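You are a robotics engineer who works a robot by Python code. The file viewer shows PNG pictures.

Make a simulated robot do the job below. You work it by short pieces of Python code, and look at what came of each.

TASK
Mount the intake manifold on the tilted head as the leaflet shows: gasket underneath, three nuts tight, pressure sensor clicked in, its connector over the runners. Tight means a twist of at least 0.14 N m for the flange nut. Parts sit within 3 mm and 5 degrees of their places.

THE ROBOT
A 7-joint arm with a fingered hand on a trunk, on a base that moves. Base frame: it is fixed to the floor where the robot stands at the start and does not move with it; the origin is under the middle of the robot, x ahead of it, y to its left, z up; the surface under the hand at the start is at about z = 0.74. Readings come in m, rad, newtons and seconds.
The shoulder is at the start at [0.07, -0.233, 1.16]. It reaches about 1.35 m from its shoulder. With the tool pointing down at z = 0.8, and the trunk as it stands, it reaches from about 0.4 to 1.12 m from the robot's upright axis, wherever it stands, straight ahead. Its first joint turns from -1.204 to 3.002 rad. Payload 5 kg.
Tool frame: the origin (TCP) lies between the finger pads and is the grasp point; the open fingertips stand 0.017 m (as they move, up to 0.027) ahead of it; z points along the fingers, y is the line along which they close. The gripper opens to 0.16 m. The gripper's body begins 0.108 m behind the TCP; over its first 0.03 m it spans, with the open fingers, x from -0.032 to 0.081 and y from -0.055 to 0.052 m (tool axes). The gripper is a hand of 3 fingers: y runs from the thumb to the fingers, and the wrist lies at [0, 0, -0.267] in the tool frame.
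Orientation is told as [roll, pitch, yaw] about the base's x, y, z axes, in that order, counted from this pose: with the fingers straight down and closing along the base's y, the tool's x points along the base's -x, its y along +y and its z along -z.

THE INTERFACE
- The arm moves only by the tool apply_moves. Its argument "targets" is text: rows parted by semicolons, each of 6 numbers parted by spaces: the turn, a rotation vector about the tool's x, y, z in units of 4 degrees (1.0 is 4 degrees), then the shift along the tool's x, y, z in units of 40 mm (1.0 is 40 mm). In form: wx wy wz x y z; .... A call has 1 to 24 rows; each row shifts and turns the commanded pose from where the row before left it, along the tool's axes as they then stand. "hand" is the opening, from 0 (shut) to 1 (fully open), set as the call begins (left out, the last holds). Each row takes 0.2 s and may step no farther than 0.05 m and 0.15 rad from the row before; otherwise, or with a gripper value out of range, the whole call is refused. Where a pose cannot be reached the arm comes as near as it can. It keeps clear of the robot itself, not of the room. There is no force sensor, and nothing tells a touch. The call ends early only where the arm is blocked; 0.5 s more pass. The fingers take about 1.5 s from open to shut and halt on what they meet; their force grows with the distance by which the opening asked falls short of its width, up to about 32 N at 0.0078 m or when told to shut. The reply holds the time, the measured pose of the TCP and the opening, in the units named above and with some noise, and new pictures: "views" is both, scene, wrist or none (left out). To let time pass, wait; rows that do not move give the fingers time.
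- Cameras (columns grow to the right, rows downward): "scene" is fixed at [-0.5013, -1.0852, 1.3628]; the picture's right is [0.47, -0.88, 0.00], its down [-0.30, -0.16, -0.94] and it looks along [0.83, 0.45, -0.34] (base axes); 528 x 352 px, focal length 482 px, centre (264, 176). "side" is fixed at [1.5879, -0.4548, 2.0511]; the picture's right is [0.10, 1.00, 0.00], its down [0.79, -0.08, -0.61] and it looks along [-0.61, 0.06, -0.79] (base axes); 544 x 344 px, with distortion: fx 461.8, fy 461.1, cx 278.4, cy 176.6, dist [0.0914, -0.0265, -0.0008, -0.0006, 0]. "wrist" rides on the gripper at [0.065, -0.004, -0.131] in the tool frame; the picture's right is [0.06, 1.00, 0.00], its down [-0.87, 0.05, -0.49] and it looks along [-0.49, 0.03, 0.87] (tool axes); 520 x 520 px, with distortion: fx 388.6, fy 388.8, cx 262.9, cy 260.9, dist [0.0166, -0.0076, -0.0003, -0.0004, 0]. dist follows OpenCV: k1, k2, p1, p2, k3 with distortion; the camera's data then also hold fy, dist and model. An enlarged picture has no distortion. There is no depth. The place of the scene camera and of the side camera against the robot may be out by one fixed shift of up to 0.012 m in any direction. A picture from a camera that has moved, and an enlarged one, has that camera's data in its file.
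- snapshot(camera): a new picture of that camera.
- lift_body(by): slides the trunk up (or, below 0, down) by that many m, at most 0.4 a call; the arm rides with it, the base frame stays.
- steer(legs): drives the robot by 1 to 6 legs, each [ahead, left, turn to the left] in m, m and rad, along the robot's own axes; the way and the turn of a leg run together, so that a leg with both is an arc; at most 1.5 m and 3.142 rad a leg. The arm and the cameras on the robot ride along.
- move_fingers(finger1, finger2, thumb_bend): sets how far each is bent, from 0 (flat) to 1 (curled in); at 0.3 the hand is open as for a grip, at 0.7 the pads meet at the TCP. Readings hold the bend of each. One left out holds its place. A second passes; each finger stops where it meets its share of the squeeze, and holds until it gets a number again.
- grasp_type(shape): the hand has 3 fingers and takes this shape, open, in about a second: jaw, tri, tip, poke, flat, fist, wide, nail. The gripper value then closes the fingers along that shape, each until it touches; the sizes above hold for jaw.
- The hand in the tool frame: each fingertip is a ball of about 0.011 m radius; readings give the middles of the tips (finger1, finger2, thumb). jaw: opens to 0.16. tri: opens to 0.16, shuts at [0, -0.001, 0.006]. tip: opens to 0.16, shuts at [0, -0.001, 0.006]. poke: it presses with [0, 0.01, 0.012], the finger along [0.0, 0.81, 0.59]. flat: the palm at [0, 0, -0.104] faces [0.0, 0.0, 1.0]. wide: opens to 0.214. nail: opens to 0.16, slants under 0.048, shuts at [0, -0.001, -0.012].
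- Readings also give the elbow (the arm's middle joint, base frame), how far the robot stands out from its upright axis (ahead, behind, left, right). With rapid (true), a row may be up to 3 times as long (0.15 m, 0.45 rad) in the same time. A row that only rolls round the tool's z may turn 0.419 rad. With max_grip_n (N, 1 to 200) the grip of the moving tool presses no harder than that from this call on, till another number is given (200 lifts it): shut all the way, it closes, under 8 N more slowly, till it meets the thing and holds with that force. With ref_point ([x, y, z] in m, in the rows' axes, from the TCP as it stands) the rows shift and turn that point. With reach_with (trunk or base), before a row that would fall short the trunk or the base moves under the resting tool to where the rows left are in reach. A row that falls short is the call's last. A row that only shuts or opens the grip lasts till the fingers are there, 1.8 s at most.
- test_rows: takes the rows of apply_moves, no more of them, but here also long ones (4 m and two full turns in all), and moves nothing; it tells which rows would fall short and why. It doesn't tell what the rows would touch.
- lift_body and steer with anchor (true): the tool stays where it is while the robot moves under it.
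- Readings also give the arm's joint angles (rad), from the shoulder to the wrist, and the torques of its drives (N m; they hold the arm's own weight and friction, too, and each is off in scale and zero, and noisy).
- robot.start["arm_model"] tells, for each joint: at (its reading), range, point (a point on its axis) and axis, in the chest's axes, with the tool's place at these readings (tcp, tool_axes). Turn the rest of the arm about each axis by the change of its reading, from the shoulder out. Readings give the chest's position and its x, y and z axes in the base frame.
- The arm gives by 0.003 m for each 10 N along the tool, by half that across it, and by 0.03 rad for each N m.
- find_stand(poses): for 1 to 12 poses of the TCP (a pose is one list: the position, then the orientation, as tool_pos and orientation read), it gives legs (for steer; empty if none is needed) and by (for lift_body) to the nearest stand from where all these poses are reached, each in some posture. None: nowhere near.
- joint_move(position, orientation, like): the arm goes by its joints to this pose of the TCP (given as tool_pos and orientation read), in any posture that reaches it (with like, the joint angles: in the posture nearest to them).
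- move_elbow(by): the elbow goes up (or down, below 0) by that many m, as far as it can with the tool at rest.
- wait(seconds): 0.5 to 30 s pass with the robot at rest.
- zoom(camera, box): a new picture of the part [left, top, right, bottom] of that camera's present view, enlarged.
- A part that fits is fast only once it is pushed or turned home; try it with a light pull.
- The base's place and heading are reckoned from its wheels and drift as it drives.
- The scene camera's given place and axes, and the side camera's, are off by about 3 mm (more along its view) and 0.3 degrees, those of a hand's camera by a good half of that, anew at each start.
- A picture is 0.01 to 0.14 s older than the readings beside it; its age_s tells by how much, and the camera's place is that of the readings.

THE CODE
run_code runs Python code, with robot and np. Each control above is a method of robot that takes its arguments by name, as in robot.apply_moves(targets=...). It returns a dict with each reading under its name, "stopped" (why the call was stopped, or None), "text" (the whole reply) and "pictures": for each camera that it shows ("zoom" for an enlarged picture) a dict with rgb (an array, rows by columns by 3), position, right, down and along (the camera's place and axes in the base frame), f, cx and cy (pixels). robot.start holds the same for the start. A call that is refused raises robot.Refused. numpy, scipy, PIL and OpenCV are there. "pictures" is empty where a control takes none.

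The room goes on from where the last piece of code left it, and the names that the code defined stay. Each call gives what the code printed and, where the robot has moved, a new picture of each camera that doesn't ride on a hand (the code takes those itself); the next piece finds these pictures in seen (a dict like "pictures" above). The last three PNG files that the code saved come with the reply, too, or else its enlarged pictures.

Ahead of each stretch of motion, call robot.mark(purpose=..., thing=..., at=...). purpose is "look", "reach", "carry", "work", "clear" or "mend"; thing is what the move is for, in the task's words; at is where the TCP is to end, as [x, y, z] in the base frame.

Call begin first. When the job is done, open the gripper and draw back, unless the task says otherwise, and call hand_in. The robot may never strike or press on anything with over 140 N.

Request:
begin()

```text
The code runs in /workdir/runs/start0.
clock: 0.0
tool_pos: [0.6925, -0.0586, 1.1987]
orientation: [0.003, 0.0, -0.001]
width: 0.1601
shape: jaw
bend: [0.3, 0.3, 0.3]
fingertips: [[0.0149, 0.0893, 0.0067], [-0.0153, 0.0905, 0.0069], [0.0005, -0.0922, 0.0048]]
joint angles: [2.407, 0.394, -1.922, 1.744, -1.461, 0.745, 1.251]
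joint torques: [42.17, -1.97, 14.1, -9.58, 0.18, -0.16, 0.08]
elbow: [0.4332, -0.4195, 1.5445]
trunk travel left (down, up): [-0.55, 0.39]
robot x, y, heading: [0.0024, -0.0021, 0.004]
stands out: [0.754, 0.28, 0.28, 0.508]
chest position: [0.0051, -0.0037, 1.1592]
chest axes: [[1.0, 0.0, -0.0041], [0.0, 1.0, 0.0028], [0.0041, -0.0028, 1.0]]
at 0 s; pictures: scene, side
```

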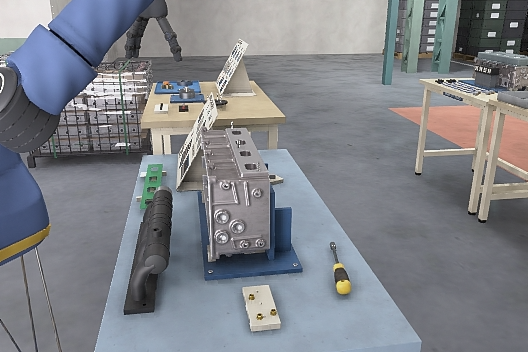

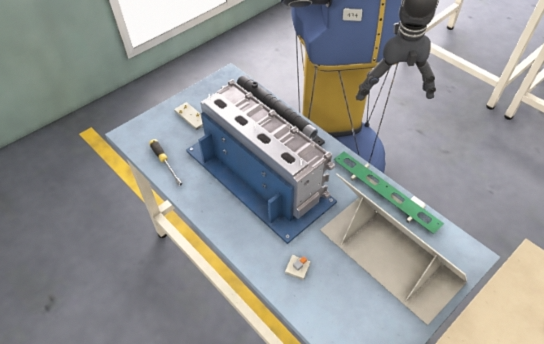

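```python
import numpy as np
from PIL import Image
print(robot.start.keys())
for k,v in robot.start.items():
    if k not in('pictures','text'): print(k,v)
for c,p in robot.start['pictures'].items():
    print(c,{k:(v.shape if k=='rgb' else v) for k,v in p.items()})
r=robot.snapshot(camera='wrist')
p=r['pictures']['wrist']
print({k:(v.shape if k=='rgb' else v) for k,v in p.items()})
Image.fromarray(p['rgb']).save('w.png')
r=robot.zoom(camera='scene',box=[100,90,400,350])
print(r['text'])
Image.fromarray(r['pictures']['zoom']['rgb']).save('z1.png')
r=robot.zoom(camera='side',box=[130,40,490,344])
Image.fromarray(r['pictures']['zoom']['rgb']).save('z2.png')
print({k:(v.shape if k=='rgb' else v) for k,v in r['pictures']['zoom'].items()})
```

```text
dict_keys(['stopped', 'text', 'clock', 'tool_pos', 'orientation', 'width', 'shape', 'bend', 'fingertips', 'joint angles', 'joint torques', 'elbow', 'trunk travel left (down, up)', 'robot x, y, heading', 'stands out', 'chest position', 'chest axes', 'pictures', 'arm_model'])
stopped None
clock 0.0
tool_pos [0.6925, -0.0586, 1.1987]
orientation [0.003, 0.0, -0.001]
width 0.1601
shape jaw
bend [0.3, 0.3, 0.3]
fingertips [[0.0149, 0.0893, 0.0067], [-0.0153, 0.0905, 0.0069], [0.0005, -0.0922, 0.0048]]
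joint angles [2.407, 0.394, -1.922, 1.744, -1.461, 0.745, 1.251]
joint torques [42.17, -1.97, 14.1, -9.58, 0.18, -0.16, 0.08]
elbow [0.4332, -0.4195, 1.5445]
trunk travel left (down, up) [-0.55, 0.39]
robot x, y, heading [0.0024, -0.0021, 0.004]
stands out [0.754, 0.28, 0.28, 0.508]
chest position [0.0051, -0.0037, 1.1592]
chest axes [[1.0, 0.0, -0.0041], [0.0, 1.0, 0.0028], [0.0041, -0.0028, 1.0]]
arm_model {'at': [2.40716, 0.39427, -1.92161, 1.74341, -1.46084, 0.74595, 1.25158], 'range': [[-1.15192, 2.96706], [-0.40143, 2.56563], [-2.56563, 2.56563], [0.03491, 2.51327], [-1.46608, 1.46608], [-2.00713, 2.00713], [-3.00197, 3.00197]], 'point': [[0.0652, -0.142, 0.0012], [0.0652, -0.23, 0.0014], [0.169, -0.2944, 0.1175], [0.4298, -0.412, 0.3897], [0.6186, -0.0304, 0.3809], [0.6799, -0.0508, 0.3122], [0.6803, -0.051, 0.2572]], 'axis': [[0.0, -1.0, 0.0028], [0.745, -0.0019, -0.6671], [0.6159, -0.3823, 0.6888], [-0.6115, 0.3193, 0.724], [0.6921, -0.2277, 0.685], [0.3141, 0.9494, -0.0018], [0.0076, -0.0044, -1.0]], 'slides': [False, False, False, False, False, False, False], 'tcp': [0.6819, -0.0519, 0.0455], 'tool_axes': [[-1.0, 0.0003, -0.0076], [0.0004, 1.0, -0.0044], [0.0076, -0.0044, -1.0]]}
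scene {'position': array([-0.5013, -1.0852,  1.3628]), 'right': array([ 0.4747, -0.8801,  0.    ]), 'down': array([-0.3024, -0.1631, -0.9391]), 'along': array([ 0.8266,  0.4458, -0.3436]), 'f': 482.1, 'cx': 264.0, 'cy': 176.0, 'age_s': 0.091, 'rgb': (352, 528, 3)}
wrist {'position': array([ 0.6272, -0.0657,  1.3284]), 'right': array([-0.0615,  0.9981,  0.0021]), 'down': array([0.8697, 0.0525, 0.4908]), 'along': array([ 0.4897,  0.032 , -0.8713]), 'f': 388.6, 'cx': 262.9, 'cy': 260.9, 'fy': 388.8, 'dist': array([ 0.0166, -0.0076, -0.0003, -0.0004,  0.    ]), 'model': 'radial', 'age_s': 0.079, 'rgb': (520, 520, 3)}
side {'position': array([ 1.5879, -0.4548,  2.0511]), 'right': array([0.0978, 0.9952, 0.    ]), 'down': array([ 0.7896, -0.0776, -0.6087]), 'along': array([-0.6057,  0.0595, -0.7934]), 'f': 461.8, 'cx': 278.4, 'cy': 176.6, 'fy': 461.1, 'dist': array([ 0.0914, -0.0265, -0.0008, -0.0006,  0.    ]), 'model': 'radial', 'age_s': 0.104, 'rgb': (344, 544, 3)}
{'position': array([ 0.6272, -0.0657,  1.3284]), 'right': array([-0.0615,  0.9981,  0.0021]), 'down': array([0.8697, 0.0525, 0.4908]), 'along': array([ 0.4897,  0.032 , -0.8713]), 'f': 388.6, 'cx': 262.9, 'cy': 260.9, 'fy': 388.8, 'dist': array([ 0.0166, -0.0076, -0.0003, -0.0004,  0.    ]), 'model': 'radial', 'age_s': 0.079, 'rgb': (520, 520, 3)}
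1.35 times; it has an f, cx and cy of its own
{'position': array([ 1.5879, -0.4548,  2.0511]), 'right': array([0.0978, 0.9952, 0.    ]), 'down': array([ 0.7896, -0.0776, -0.6087]), 'along': array([-0.6057,  0.0595, -0.7934]), 'f': 529.4, 'cx': 236.9, 'cy': 155.4, 'age_s': 0.104, 'rgb': (346, 544, 3)}
at 0 s; pictures: w.png, z1.png, z2.png
```

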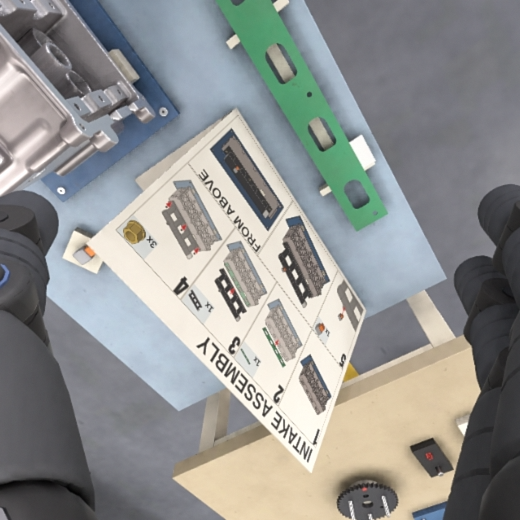

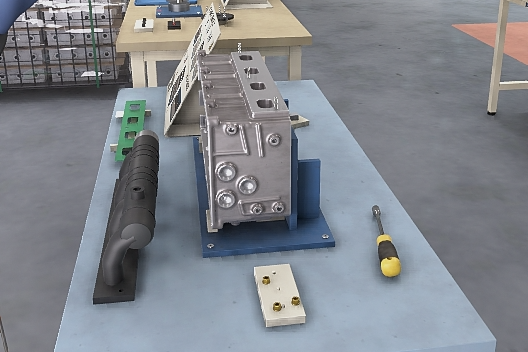

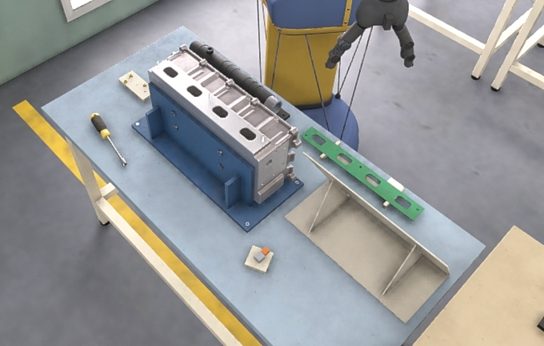

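```python
import cv2
def Z(cam,box):
    r=robot.zoom(camera=cam,box=list(box)); return r['pictures']['zoom']
def proj(p,X):
    X=np.asarray(X,float); d=X-p['position']
    x=d@p['right']/(d@p['along']); y=d@p['down']/(d@p['along'])
    if 'dist' in p and p['dist'] is not None:
        k1,k2,p1,p2,k3=p['dist']; r2=x*x+y*y; f=1+k1*r2+k2*r2*r2+k3*r2**3
        x,y=x*f+2*p1*x*y+p2*(r2+2*x*x), y*f+p1*(r2+2*y*y)+2*p2*x*y
    return np.stack([p['cx']+p['f']*x,p['cy']+p.get('fy',p['f'])*y],-1)
def ray(p,uv):
    u,v=uv; x=(u-p['cx'])/p['f']; y=(v-p['cy'])/p.get('fy',p['f'])
    if 'dist' in p and p['dist'] is not None:
        K=np.eye(3); x,y=cv2.undistortPoints(np.array([[[x,y]]],float),K,np.array(p['dist'],float))[0,0]
    d=p['right']*x+p['down']*y+p['along']; return d/np.linalg.norm(d)
def atz(p,uv,z):
    d=ray(p,uv); return p['position']+d*(z-p['position'][2])/d[2]
def tri(obs):
    A=np.zeros((3,3));b=np.zeros(3)
    for p,uv in obs:
        d=ray(p,uv);M=np.eye(3)-np.outer(d,d);A+=M;b+=M@p['position']
    X=np.linalg.solve(A,b)
    return X,[np.round(proj(p,X)-np.array(uv),1) for p,uv in obs]
w0=robot.snapshot(camera='wrist')['pictures']['wrist']
# mosaic of rectified leaflet
corners=[(312,472),(89,241),(238,108),(367,313)]
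rays=np.array([ray(w0,c) for c in corners])
Wd,Hd=1600,1100
dst=np.float32([[0,0],[Wd,0],[Wd,Hd],[0,Hd]])
out=np.zeros((Hd,Wd,3),np.float32);wt=np.zeros((Hd,Wd,1),np.float32)
for bx in range(80,370,75):
  for by in range(100,470,75):
    z=Z('wrist',[bx,by,min(bx+90,520),min(by+90,520)])
    src=np.float32([proj(z,w0['position']+r_*0.4) for r_ in rays])
    H=cv2.getPerspectiveTransform(src,dst)
    im=cv2.warpPerspective(z['rgb'].astype(np.float32),H,(Wd,Hd))
    m=cv2.warpPerspective(np.ones(z['rgb'].shape[:2],np.float32),H,(Wd,Hd))
    out+=im;wt+=m[...,None]
leaf=(out/np.maximum(wt,1e-3)).clip(0,255).astype(np.uint8)
Image.fromarray(leaf).save('leaf.png')
```

```text
at 0 s; pictures: leaf.png
```

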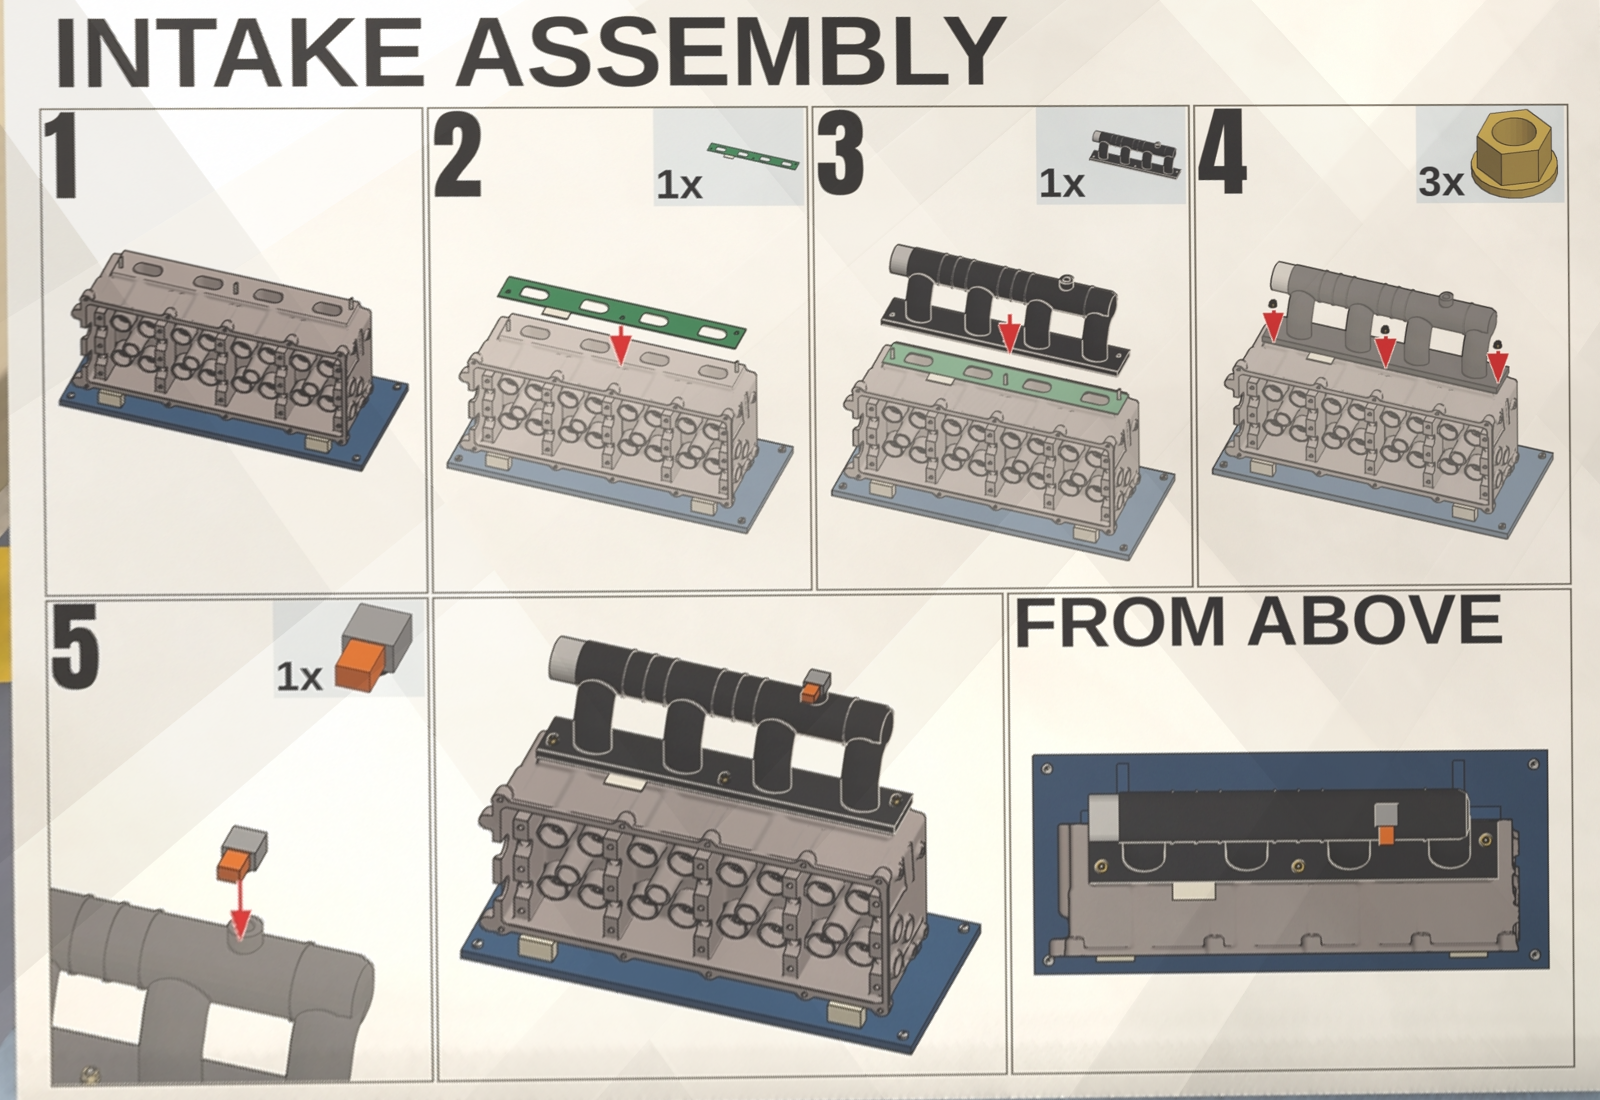

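```python
def save(p,name,s=2):
    im=Image.fromarray(p['rgb']); 
    if s!=1: im=im.resize((int(im.width*s),int(im.height*s)),Image.BICUBIC)
    im.save(name)
zs1=Z('scene',[185,115,295,200]); save(zs1,'a.png')
zs2=Z('scene',[110,180,230,320]); save(zs2,'b.png')
zs3=Z('scene',[225,235,365,340]); save(zs3,'c.png')
for z in (zs1,zs2,zs3): print(z['rgb'].shape,z['f'],z['cx'],z['cy'])
```

```text
(352, 528, 3) 1996.4 363.4 252.6
(352, 528, 3) 1212.1 500.3 -10.1
(352, 528, 3) 1616.1 160.1 -197.8
at 0 s; pictures: a.png, b.png, c.png
```

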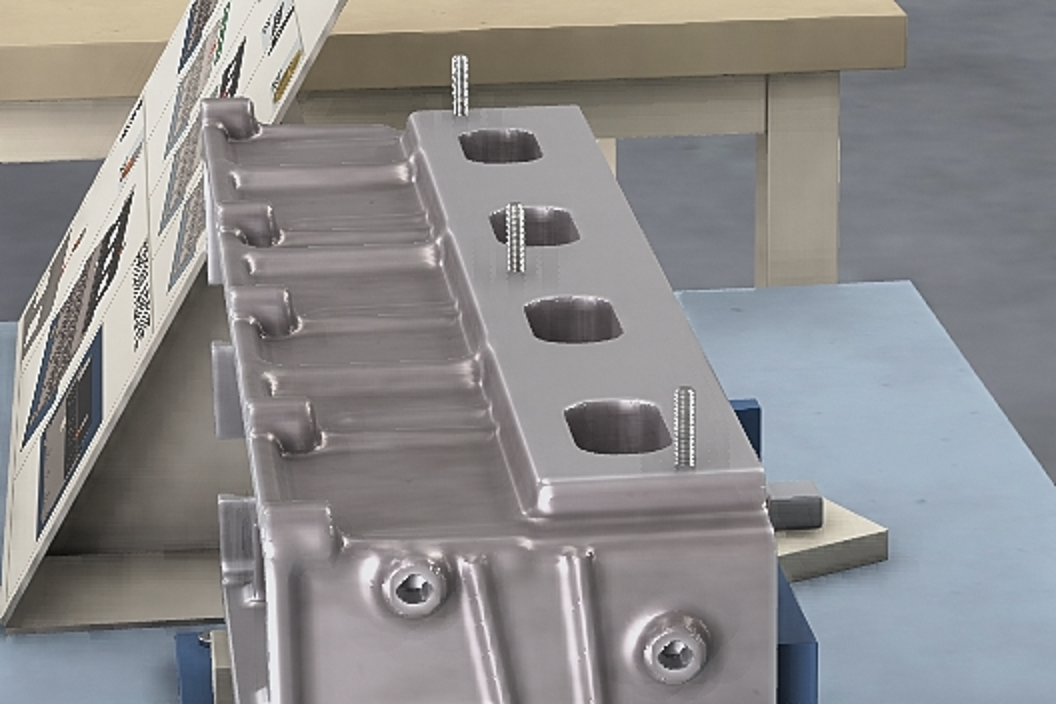

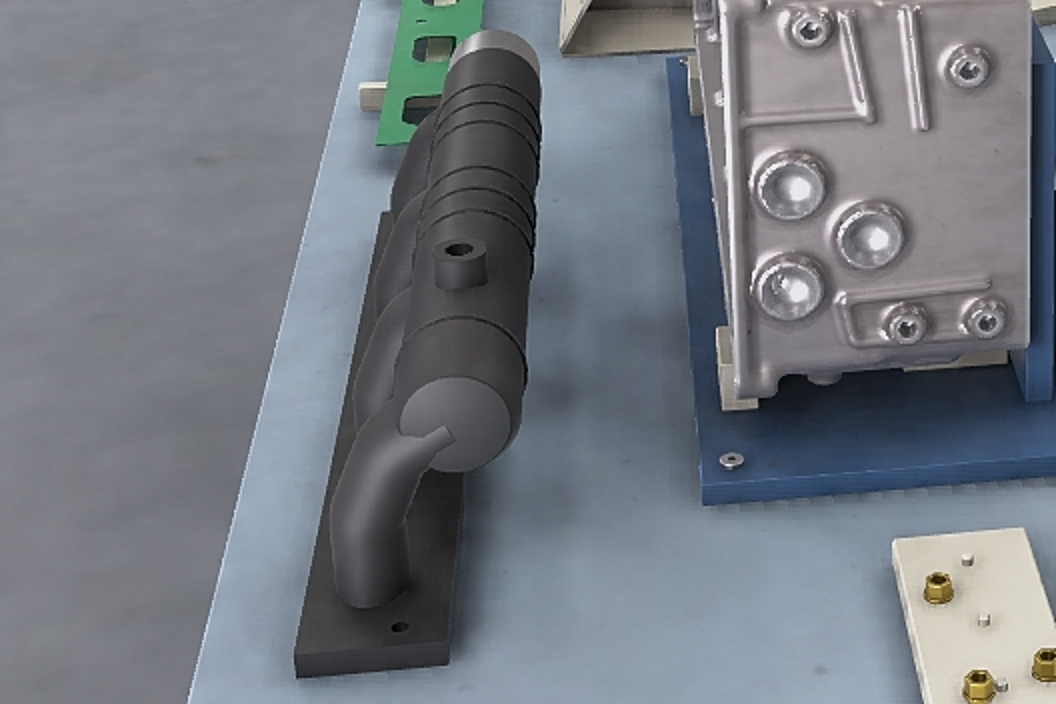

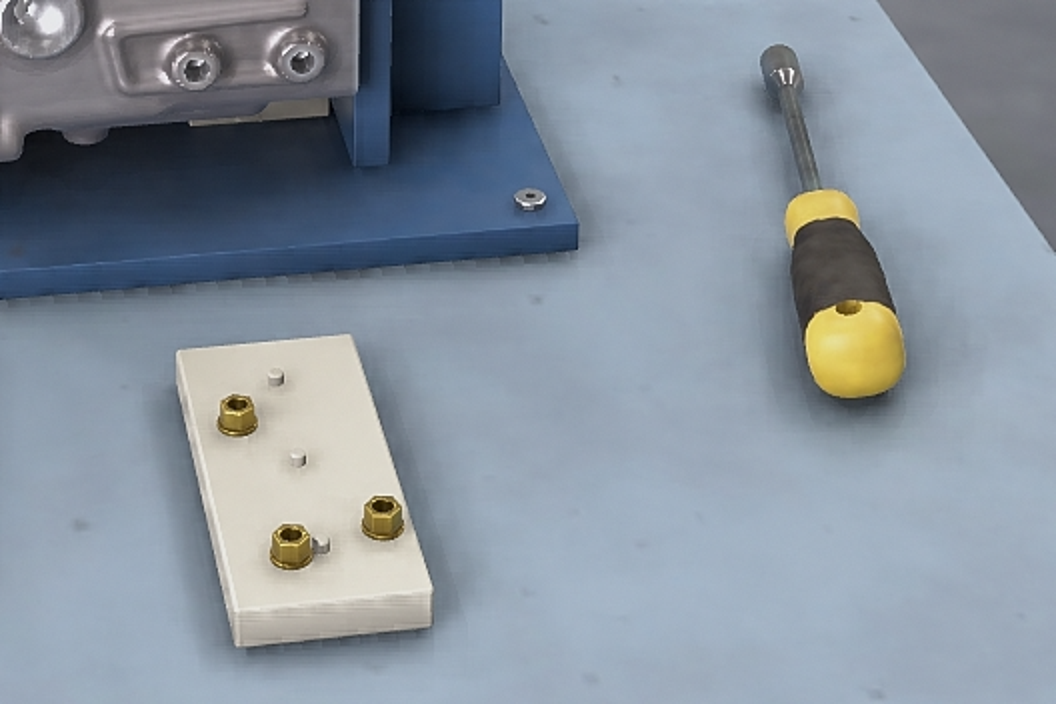

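```python
zd1=Z('side',[190,70,345,180]); save(zd1,'a.png')
zd2=Z('side',[325,145,455,240]); save(zd2,'b.png')
zd3=Z('side',[135,90,235,195]); save(zd3,'c.png')
for z in (zd1,zd2,zd3): print(z['rgb'].shape,z['f'],z['cx'],z['cy'])
```

```text
(346, 544, 3) 1456.5 305.8 334.8
(346, 544, 3) 1681.3 -130.4 114.8
(346, 544, 3) 1522.9 577.5 284.6
at 0 s; pictures: a.png, b.png, c.png
```

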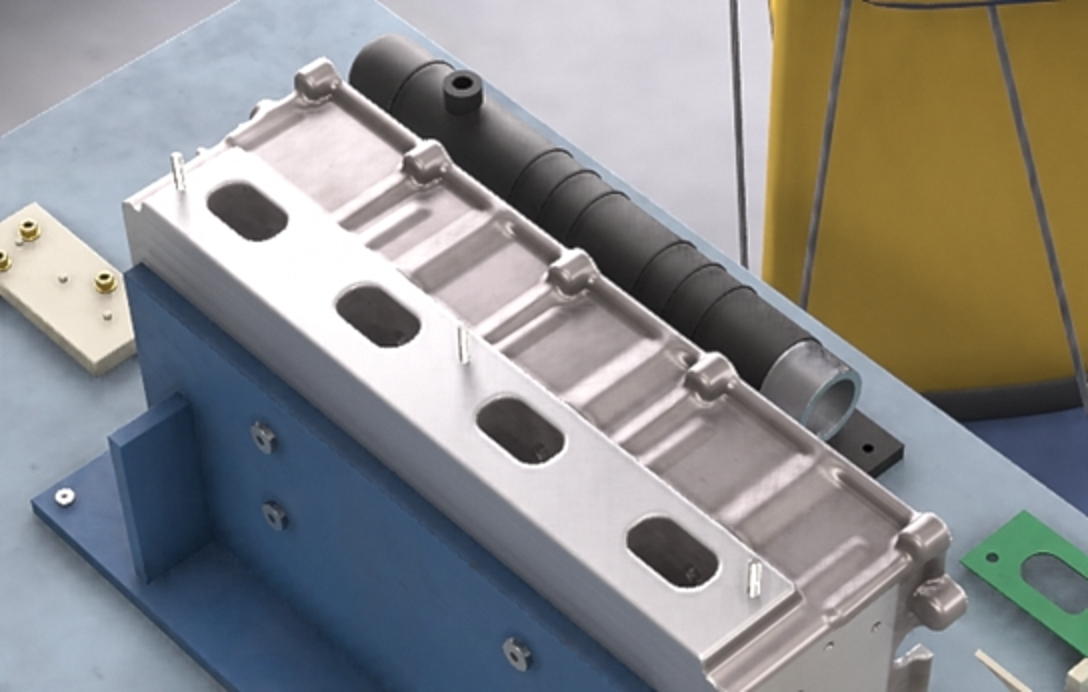

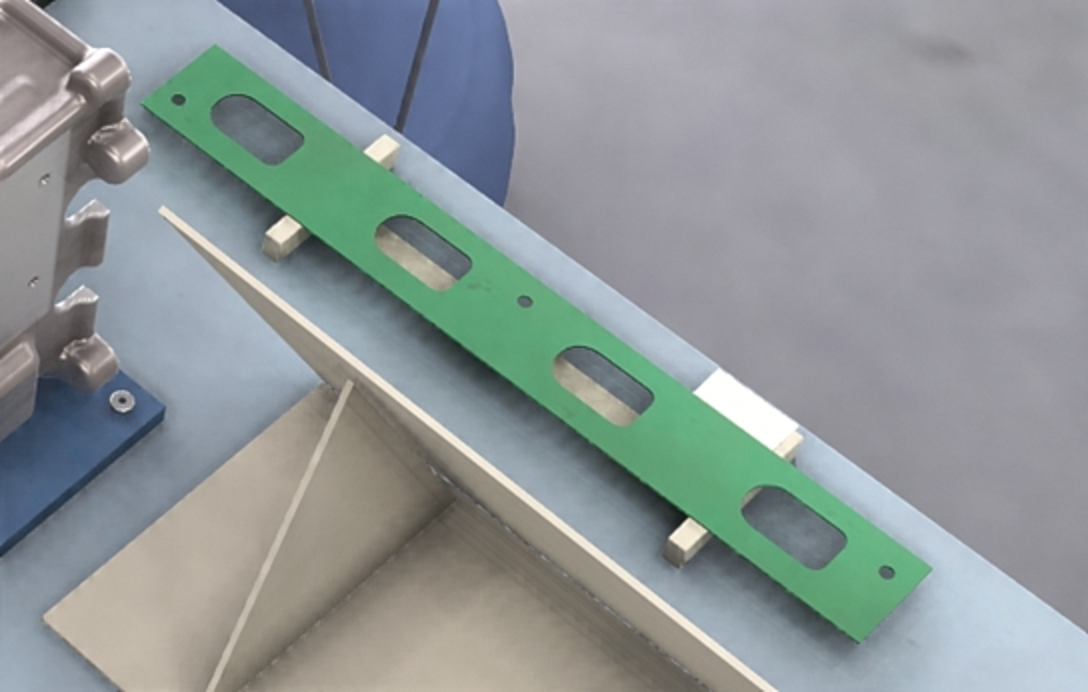

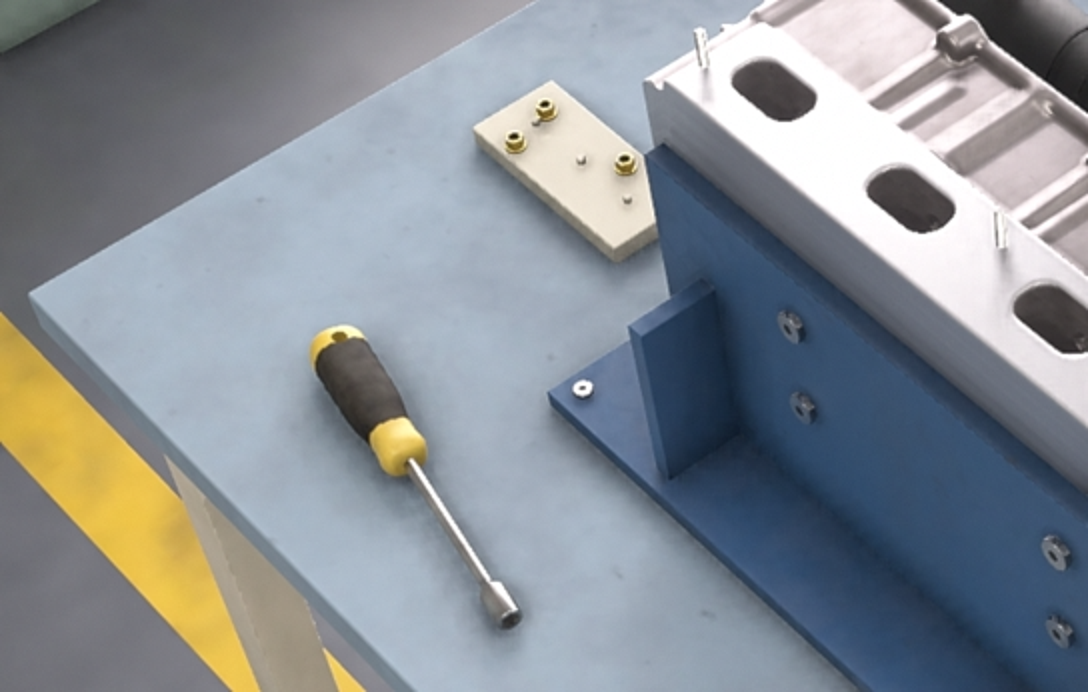

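```python
def h(u,v,s=2): return ((u+0.5)/s-0.5,(v+0.5)/s-0.5)
np.set_printoptions(precision=4,suppress=True)
pts={'studA_top':((zs1,(460,57)),(zd1,(756,565))),'studA_bot':((zs1,(460,114)),(zd1,(753,595))),
'studB_top':((zs1,(514,205)),(zd1,(462,331))),'studB_bot':((zs1,(516,270)),(zd1,(464,362))),
'studC_top':((zs1,(685,389)),(zd1,(176,155))),'studC_bot':((zs1,(684,464)),(zd1,(181,187))),
'boss':((zs2,(459,249)),(zd1,(462,81))),
'nut1':((zs3,(237,403)),(zd3,(625,160))),'nut2':((zs3,(290,533)),(zd3,(546,105))),'nut3':((zs3,(382,505)),(zd3,(514,138))),
'bolt':((zs3,(530,197)),(zd3,(583,388))),
'drvhole':((zs3,(849,306)),(zd3,(341,336))),
'traycorner':((zs3,(431,589)),(zd3,(473,128))),
'traycorner2':((zs3,(350,335)),(zd3,(615,248))),
}
P={}
for k,o in pts.items():
    X,e=tri([(p,h(*uv)) for p,uv in o]); P[k]=X; print(k,X,e)
z=Z('side',[265,240,335,290]); save(z,'a.png'); zd4=z
z=Z('wrist',[45,205,132,292]); save(z,'b.png'); zw1=z
z=Z('scene',[130,155,200,215]); save(z,'c.png'); zs4=z
```

```text
studA_top [ 0.7364 -0.304   1.0073] [array([ 0., -0.]), array([-0.1,  0.1])]
studA_bot [ 0.7361 -0.3042  0.9853] [array([0.6, 0.3]), array([ 0.3, -0.2])]
studB_top [ 0.5717 -0.4288  1.0071] [array([1.9, 0.8]), array([ 1. , -0.7])]
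studB_bot [ 0.572  -0.4288  0.9851] [array([1.7, 0.7]), array([ 0.9, -0.6])]
studC_top [ 0.4311 -0.5695  1.0077] [array([1.2, 0.4]), array([ 0.5, -0.3])]
studC_bot [ 0.4311 -0.5694  0.9852] [array([1.6, 0.5]), array([ 0.7, -0.4])]
boss [ 0.2402 -0.4122  0.8793] [array([1.1, 0.5]), array([ 0.6, -0.5])]
nut1 [ 0.2685 -0.6408  0.7639] [array([1.9, 0.5]), array([ 0.9, -0.4])]
nut2 [ 0.2169 -0.6886  0.7639] [array([2. , 0.4]), array([ 0.8, -0.4])]
nut3 [ 0.243  -0.7068  0.7636] [array([2.4, 0.5]), array([ 1.1, -0.4])]
bolt [ 0.4406 -0.6643  0.7572] [array([0.9, 0.1]), array([ 0.5, -0.1])]
drvhole [ 0.4026 -0.7981  0.7729] [array([ 0.3, -0. ]), array([0.1, 0. ])]
traycorner [ 0.2234 -0.7333  0.7553] [array([2.4, 0.5]), array([ 1. , -0.4])]
traycorner2 [ 0.3322 -0.6477  0.7555] [array([1.1, 0.2]), array([ 0.5, -0.2])]
at 0 s; pictures: a.png, b.png, c.png
```

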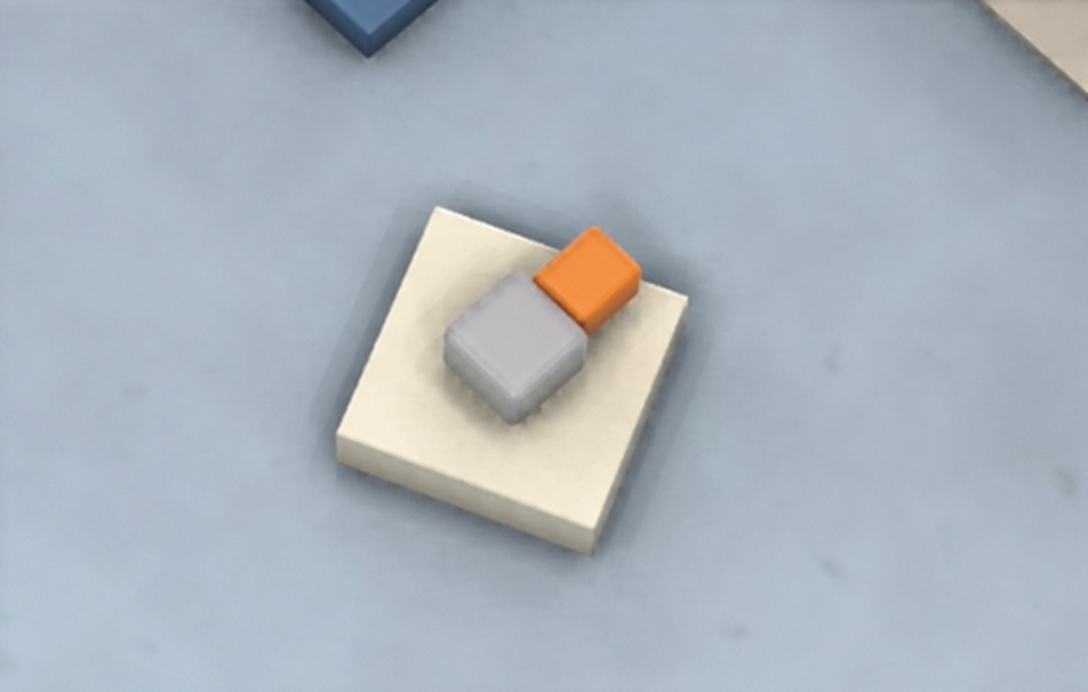

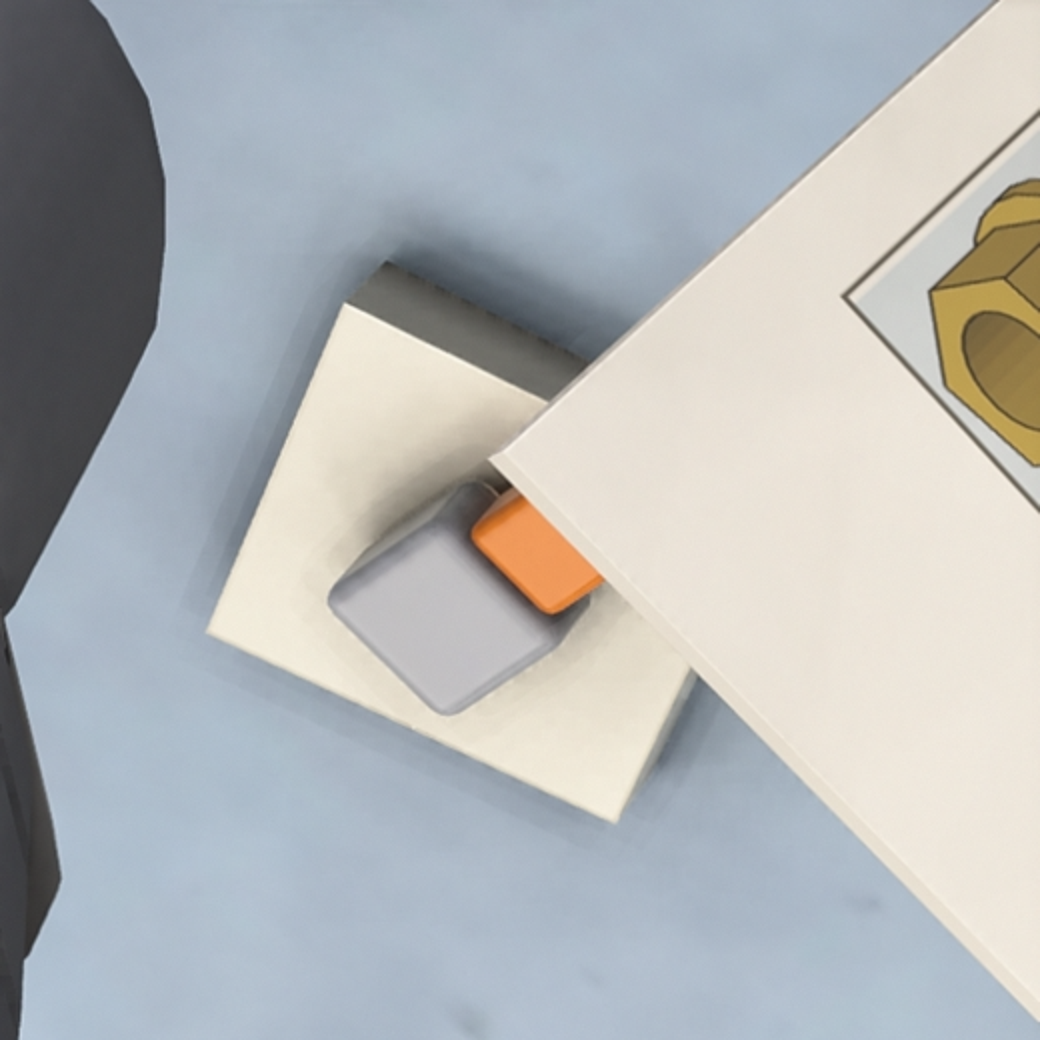

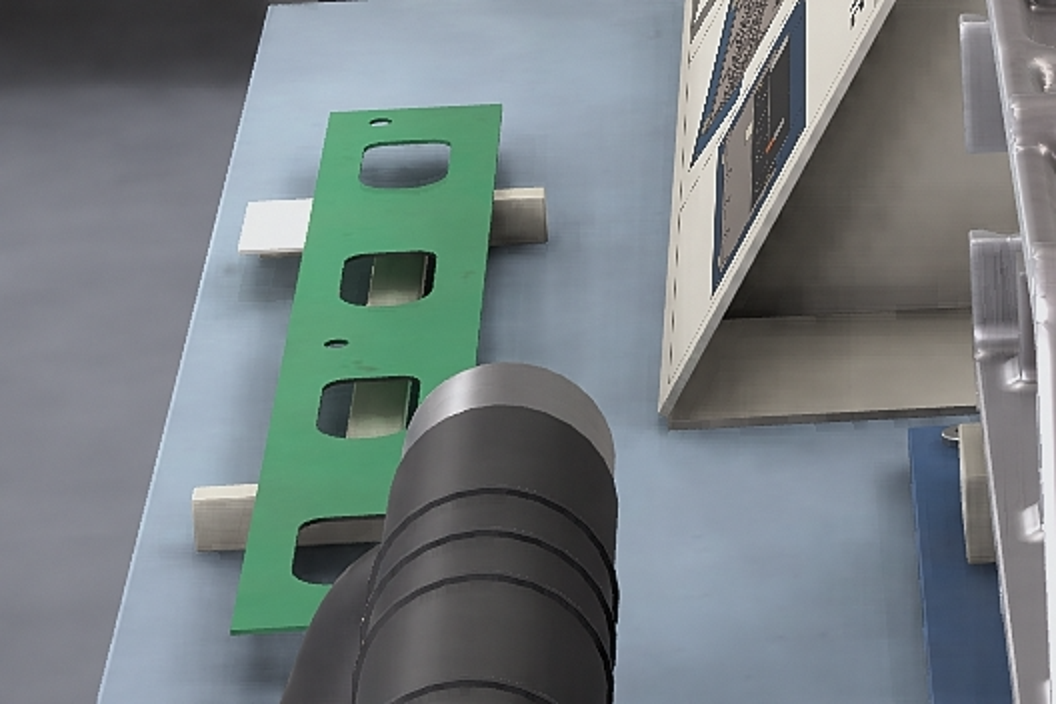

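```python
zw2=Z('wrist',[300,130,410,240]); save(zw2,'a.png')
zw3=Z('wrist',[255,40,365,150]); save(zw3,'b.png')
zw4=Z('wrist',[0,0,210,210]); save(zw4,'c.png')
```

```text
at 0 s; pictures: a.png, b.png, c.png
```

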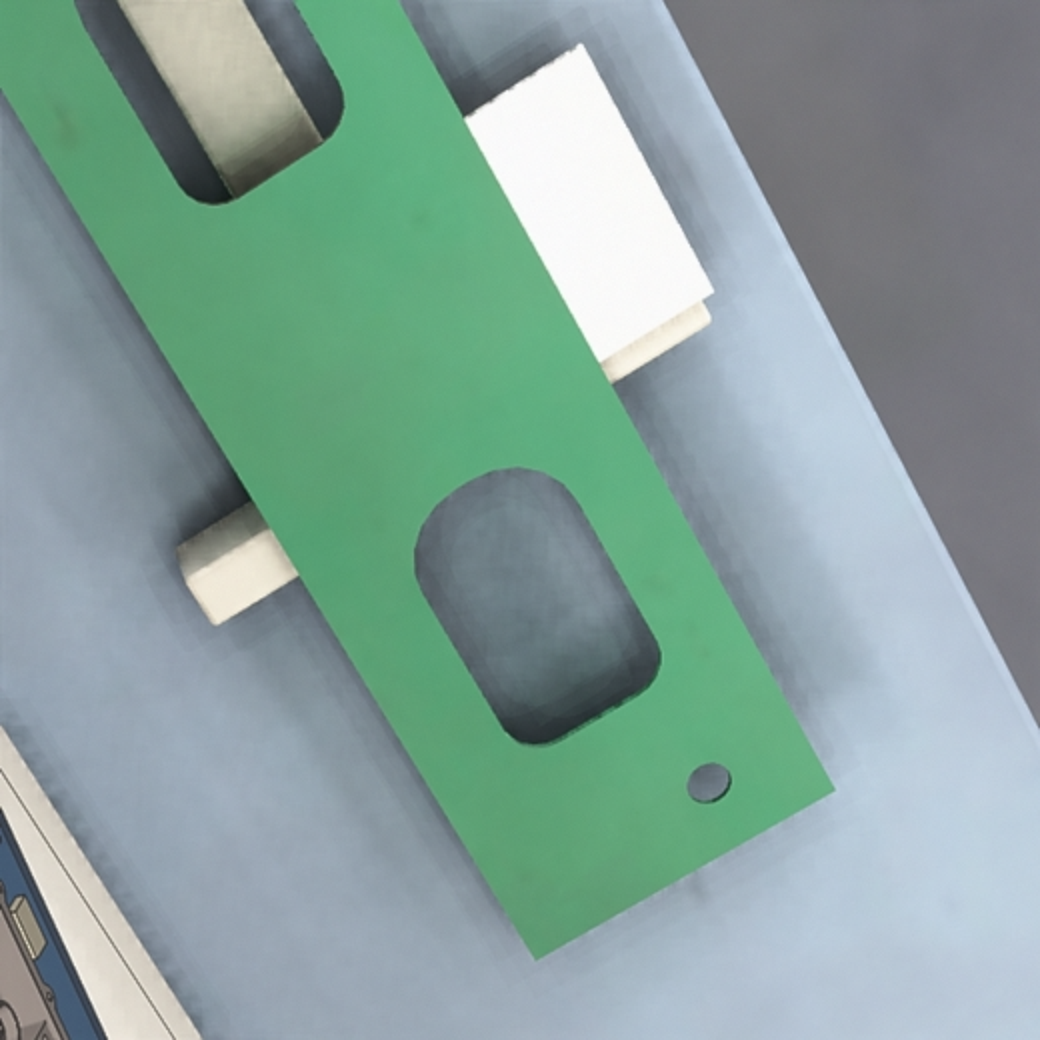

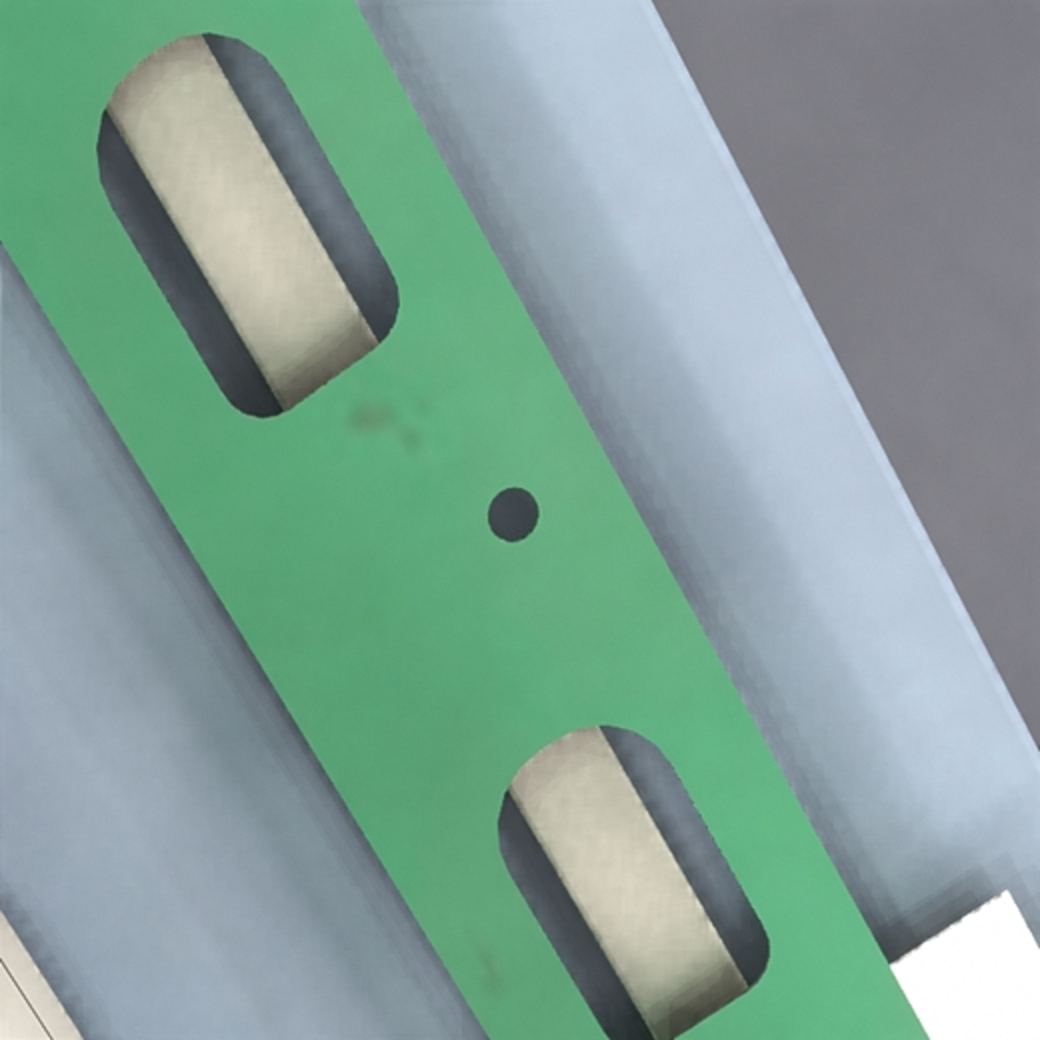

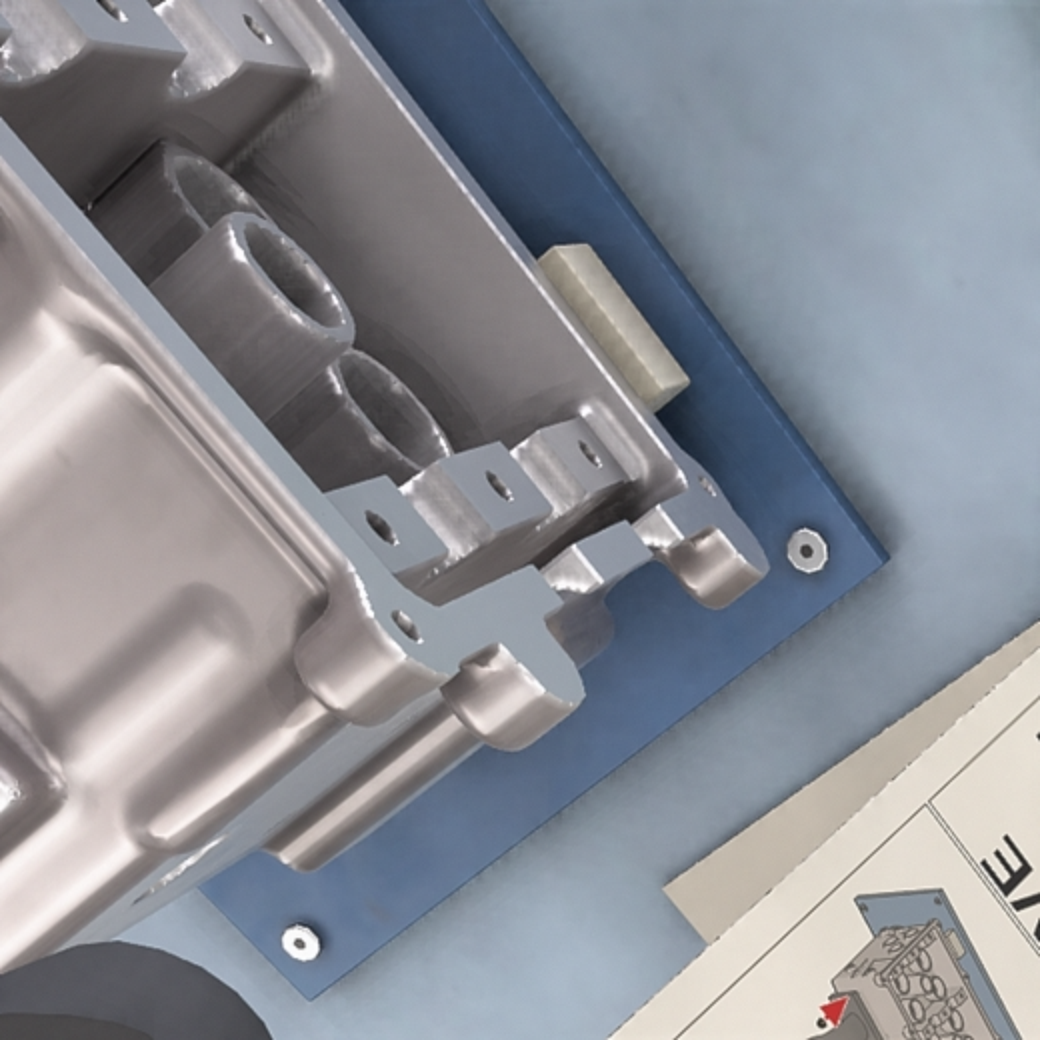

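```python
pts={'gA':((zs4,(380,121)),(zd2,(886,572)),(zw2,(709,782))),
'gB':((zs4,(336,343)),(zd2,(525,301)),(zw3,(513,514))),
'gcornA_front':((zs4,(330,112)),(zd2,(932,568)),(zw2,(835,790))),
'gcornA_back':((zs4,(502,104)),(zd2,(861,641)),(zw2,(536,960))),
'gcornC_front':((zs4,(230,632)),(zd2,(216,44))),
'sensblk1':((zd4,(437,207)),(zw1,(346,303))),
'sensblk2':((zd4,(337,433)),(zw1,(207,632))),
'sensblk3':((zd4,(595,529)),(zw1,(617,823))),
'boltA':((zd2,(122,400)),(zw4,(807,551))),
'leafTopR':((zd2,(163,209)),(zw1,(491,459))),
}
for k,o in pts.items():
    ob=[(p,h(*uv)) for p,uv in o]
    X,e=tri(ob); P[k]=X; print(k,X,e)
    if len(ob)==3:
        print('    scene+side',tri(ob[:2])[0],' side+wrist',tri(ob[1:])[0],' scene+wrist',tri(ob[::2])[0])
for nm,uv in dict(gC=(179,100),cCb=(140,104),cCf=(216,44),gB=(525,301),gA=(886,572)).items(): print(nm,atz(zd2,h(*uv),P['gB'][2]))
sd=robot.start['pictures']['side']; sc=robot.start['pictures']['scene']
print('leafTopL',tri([(w0,(312,472)),(sd,(467,277))]))
print('leafBotR',atz(w0,(238,108),0.745),'leafBotL',atz(w0,(367,313),0.745))
for uv in [(105,134),(231,64),(499,258)]: print('table',atz(sd,uv,0.742))
A,B,C=P['studA_bot'],P['studB_bot'],P['studC_bot']
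print(np.linalg.norm(A-B),np.linalg.norm(B-C),np.linalg.norm(A-C),np.degrees(np.arctan2(*(A-B)[1::-1])),np.linalg.norm(P['gA']-P['gB']),np.degrees(np.arctan2(*(P['gA']-P['gB'])[1::-1])))
```

```text
gA [0.8474 0.1298 0.7624] [array([ 3.6, -1.1]), array([-4.3,  1.4]), array([17. , -2.6])]
    scene+side [0.8469 0.1334 0.7618]  side+wrist [0.8486 0.128  0.7654]  scene+wrist [0.8461 0.1269 0.7629]
gB [0.6837 0.006  0.7625] [array([ 4.2, -1.6]), array([-3.1,  1. ]), array([16.3, -6. ])]
    scene+side [0.6827 0.009  0.7616]  side+wrist [0.686  0.004  0.7677]  scene+wrist [0.6832 0.0041 0.7622]
gcornA_front [0.8475 0.1511 0.7622] [array([ 3.7, -1.2]), array([-4.3,  1.6]), array([17.3, -3.2])]
    scene+side [0.8467 0.1547 0.7616]  side+wrist [0.8487 0.1491 0.7654]  scene+wrist [0.8464 0.1482 0.7624]
gcornA_back [0.8813 0.1073 0.7624] [array([ 2.8, -1.8]), array([-5.2,  1.8]), array([16.9, -2.4])]
    scene+side [0.8808 0.111  0.7615]  side+wrist [0.8823 0.1056 0.7659]  scene+wrist [0.88   0.104  0.7626]
gcornC_front [ 0.5085 -0.1071  0.7607] [array([-0. , -0.1]), array([-0.1,  0.2])]
sensblk1 [ 0.9103 -0.3475  0.7594] [array([-6. , -2.7]), array([11.4,  4.5])]
sensblk2 [ 0.9627 -0.3757  0.759 ] [array([-6.4, -2.9]), array([11.5,  4.2])]
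sensblk3 [ 0.9908 -0.3229  0.7592] [array([-7.5, -2.8]), array([12.1,  4.4])]
boltA [ 0.7203 -0.1932  0.7638] [array([-2.3, -0.8]), array([3.9, 2.1])]
leafTopR [ 0.7981 -0.2131  1.0111] [array([-3.3, -1.3]), array([18.6,  7.2])]
gC [ 0.5443 -0.1326  0.7625]
cCb [ 0.545  -0.1523  0.7625]
cCf [ 0.5099 -0.1075  0.7625]
gB [0.6829 0.0092 0.7625]
gA [0.8465 0.1341 0.7625]
leafTopL (array([1.1389, 0.0396, 1.0057]), [array([4., 2.]), array([-2.6,  0.5])])
leafBotR [ 0.7109 -0.0944  0.745 ] leafBotL [1.0545 0.1562 0.745 ]
table [ 0.3216 -0.9907  0.742 ]
table [-0.0483 -0.5016  0.742 ]
table [0.9716 0.2911 0.742 ]
0.2060938986444281 0.19896246139418725 0.4041376656362665 37.21815845565499 0.2053109169354841 37.10878802020255
at 0 s; pictures: none, as the robot has not moved
```

```python
for i in range(4):
    r=robot.snapshot(camera='wrist'); p=r['pictures']['wrist']
    print(p['position'],p['along'],p['right'],[k for k in r if k!='pictures'], r.get('tool_pos'))
print(r['text'])
z=Z('side',[140,130,200,192]); save(z,'a.png'); zd5=z
z=Z('scene',[235,280,295,336]); save(z,'b.png'); zs5=z
z=Z('scene',[105,0,215,75]); save(z,'c.png')
```

```text
[ 0.6272 -0.0657  1.3284] [ 0.4897  0.032  -0.8713] [-0.0615  0.9981  0.0021] ['stopped', 'text', 'taken'] None
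[ 0.6272 -0.0657  1.3284] [ 0.4897  0.032  -0.8713] [-0.0615  0.9981  0.0021] ['stopped', 'text', 'taken'] None
[ 0.6272 -0.0657  1.3284] [ 0.4897  0.032  -0.8713] [-0.0615  0.9981  0.0021] ['stopped', 'text', 'taken'] None
[ 0.6272 -0.0657  1.3284] [ 0.4897  0.032  -0.8713] [-0.0615  0.9981  0.0021] ['stopped', 'text', 'taken'] None
taken
at 0 s; pictures: a.png, b.png, c.png
```

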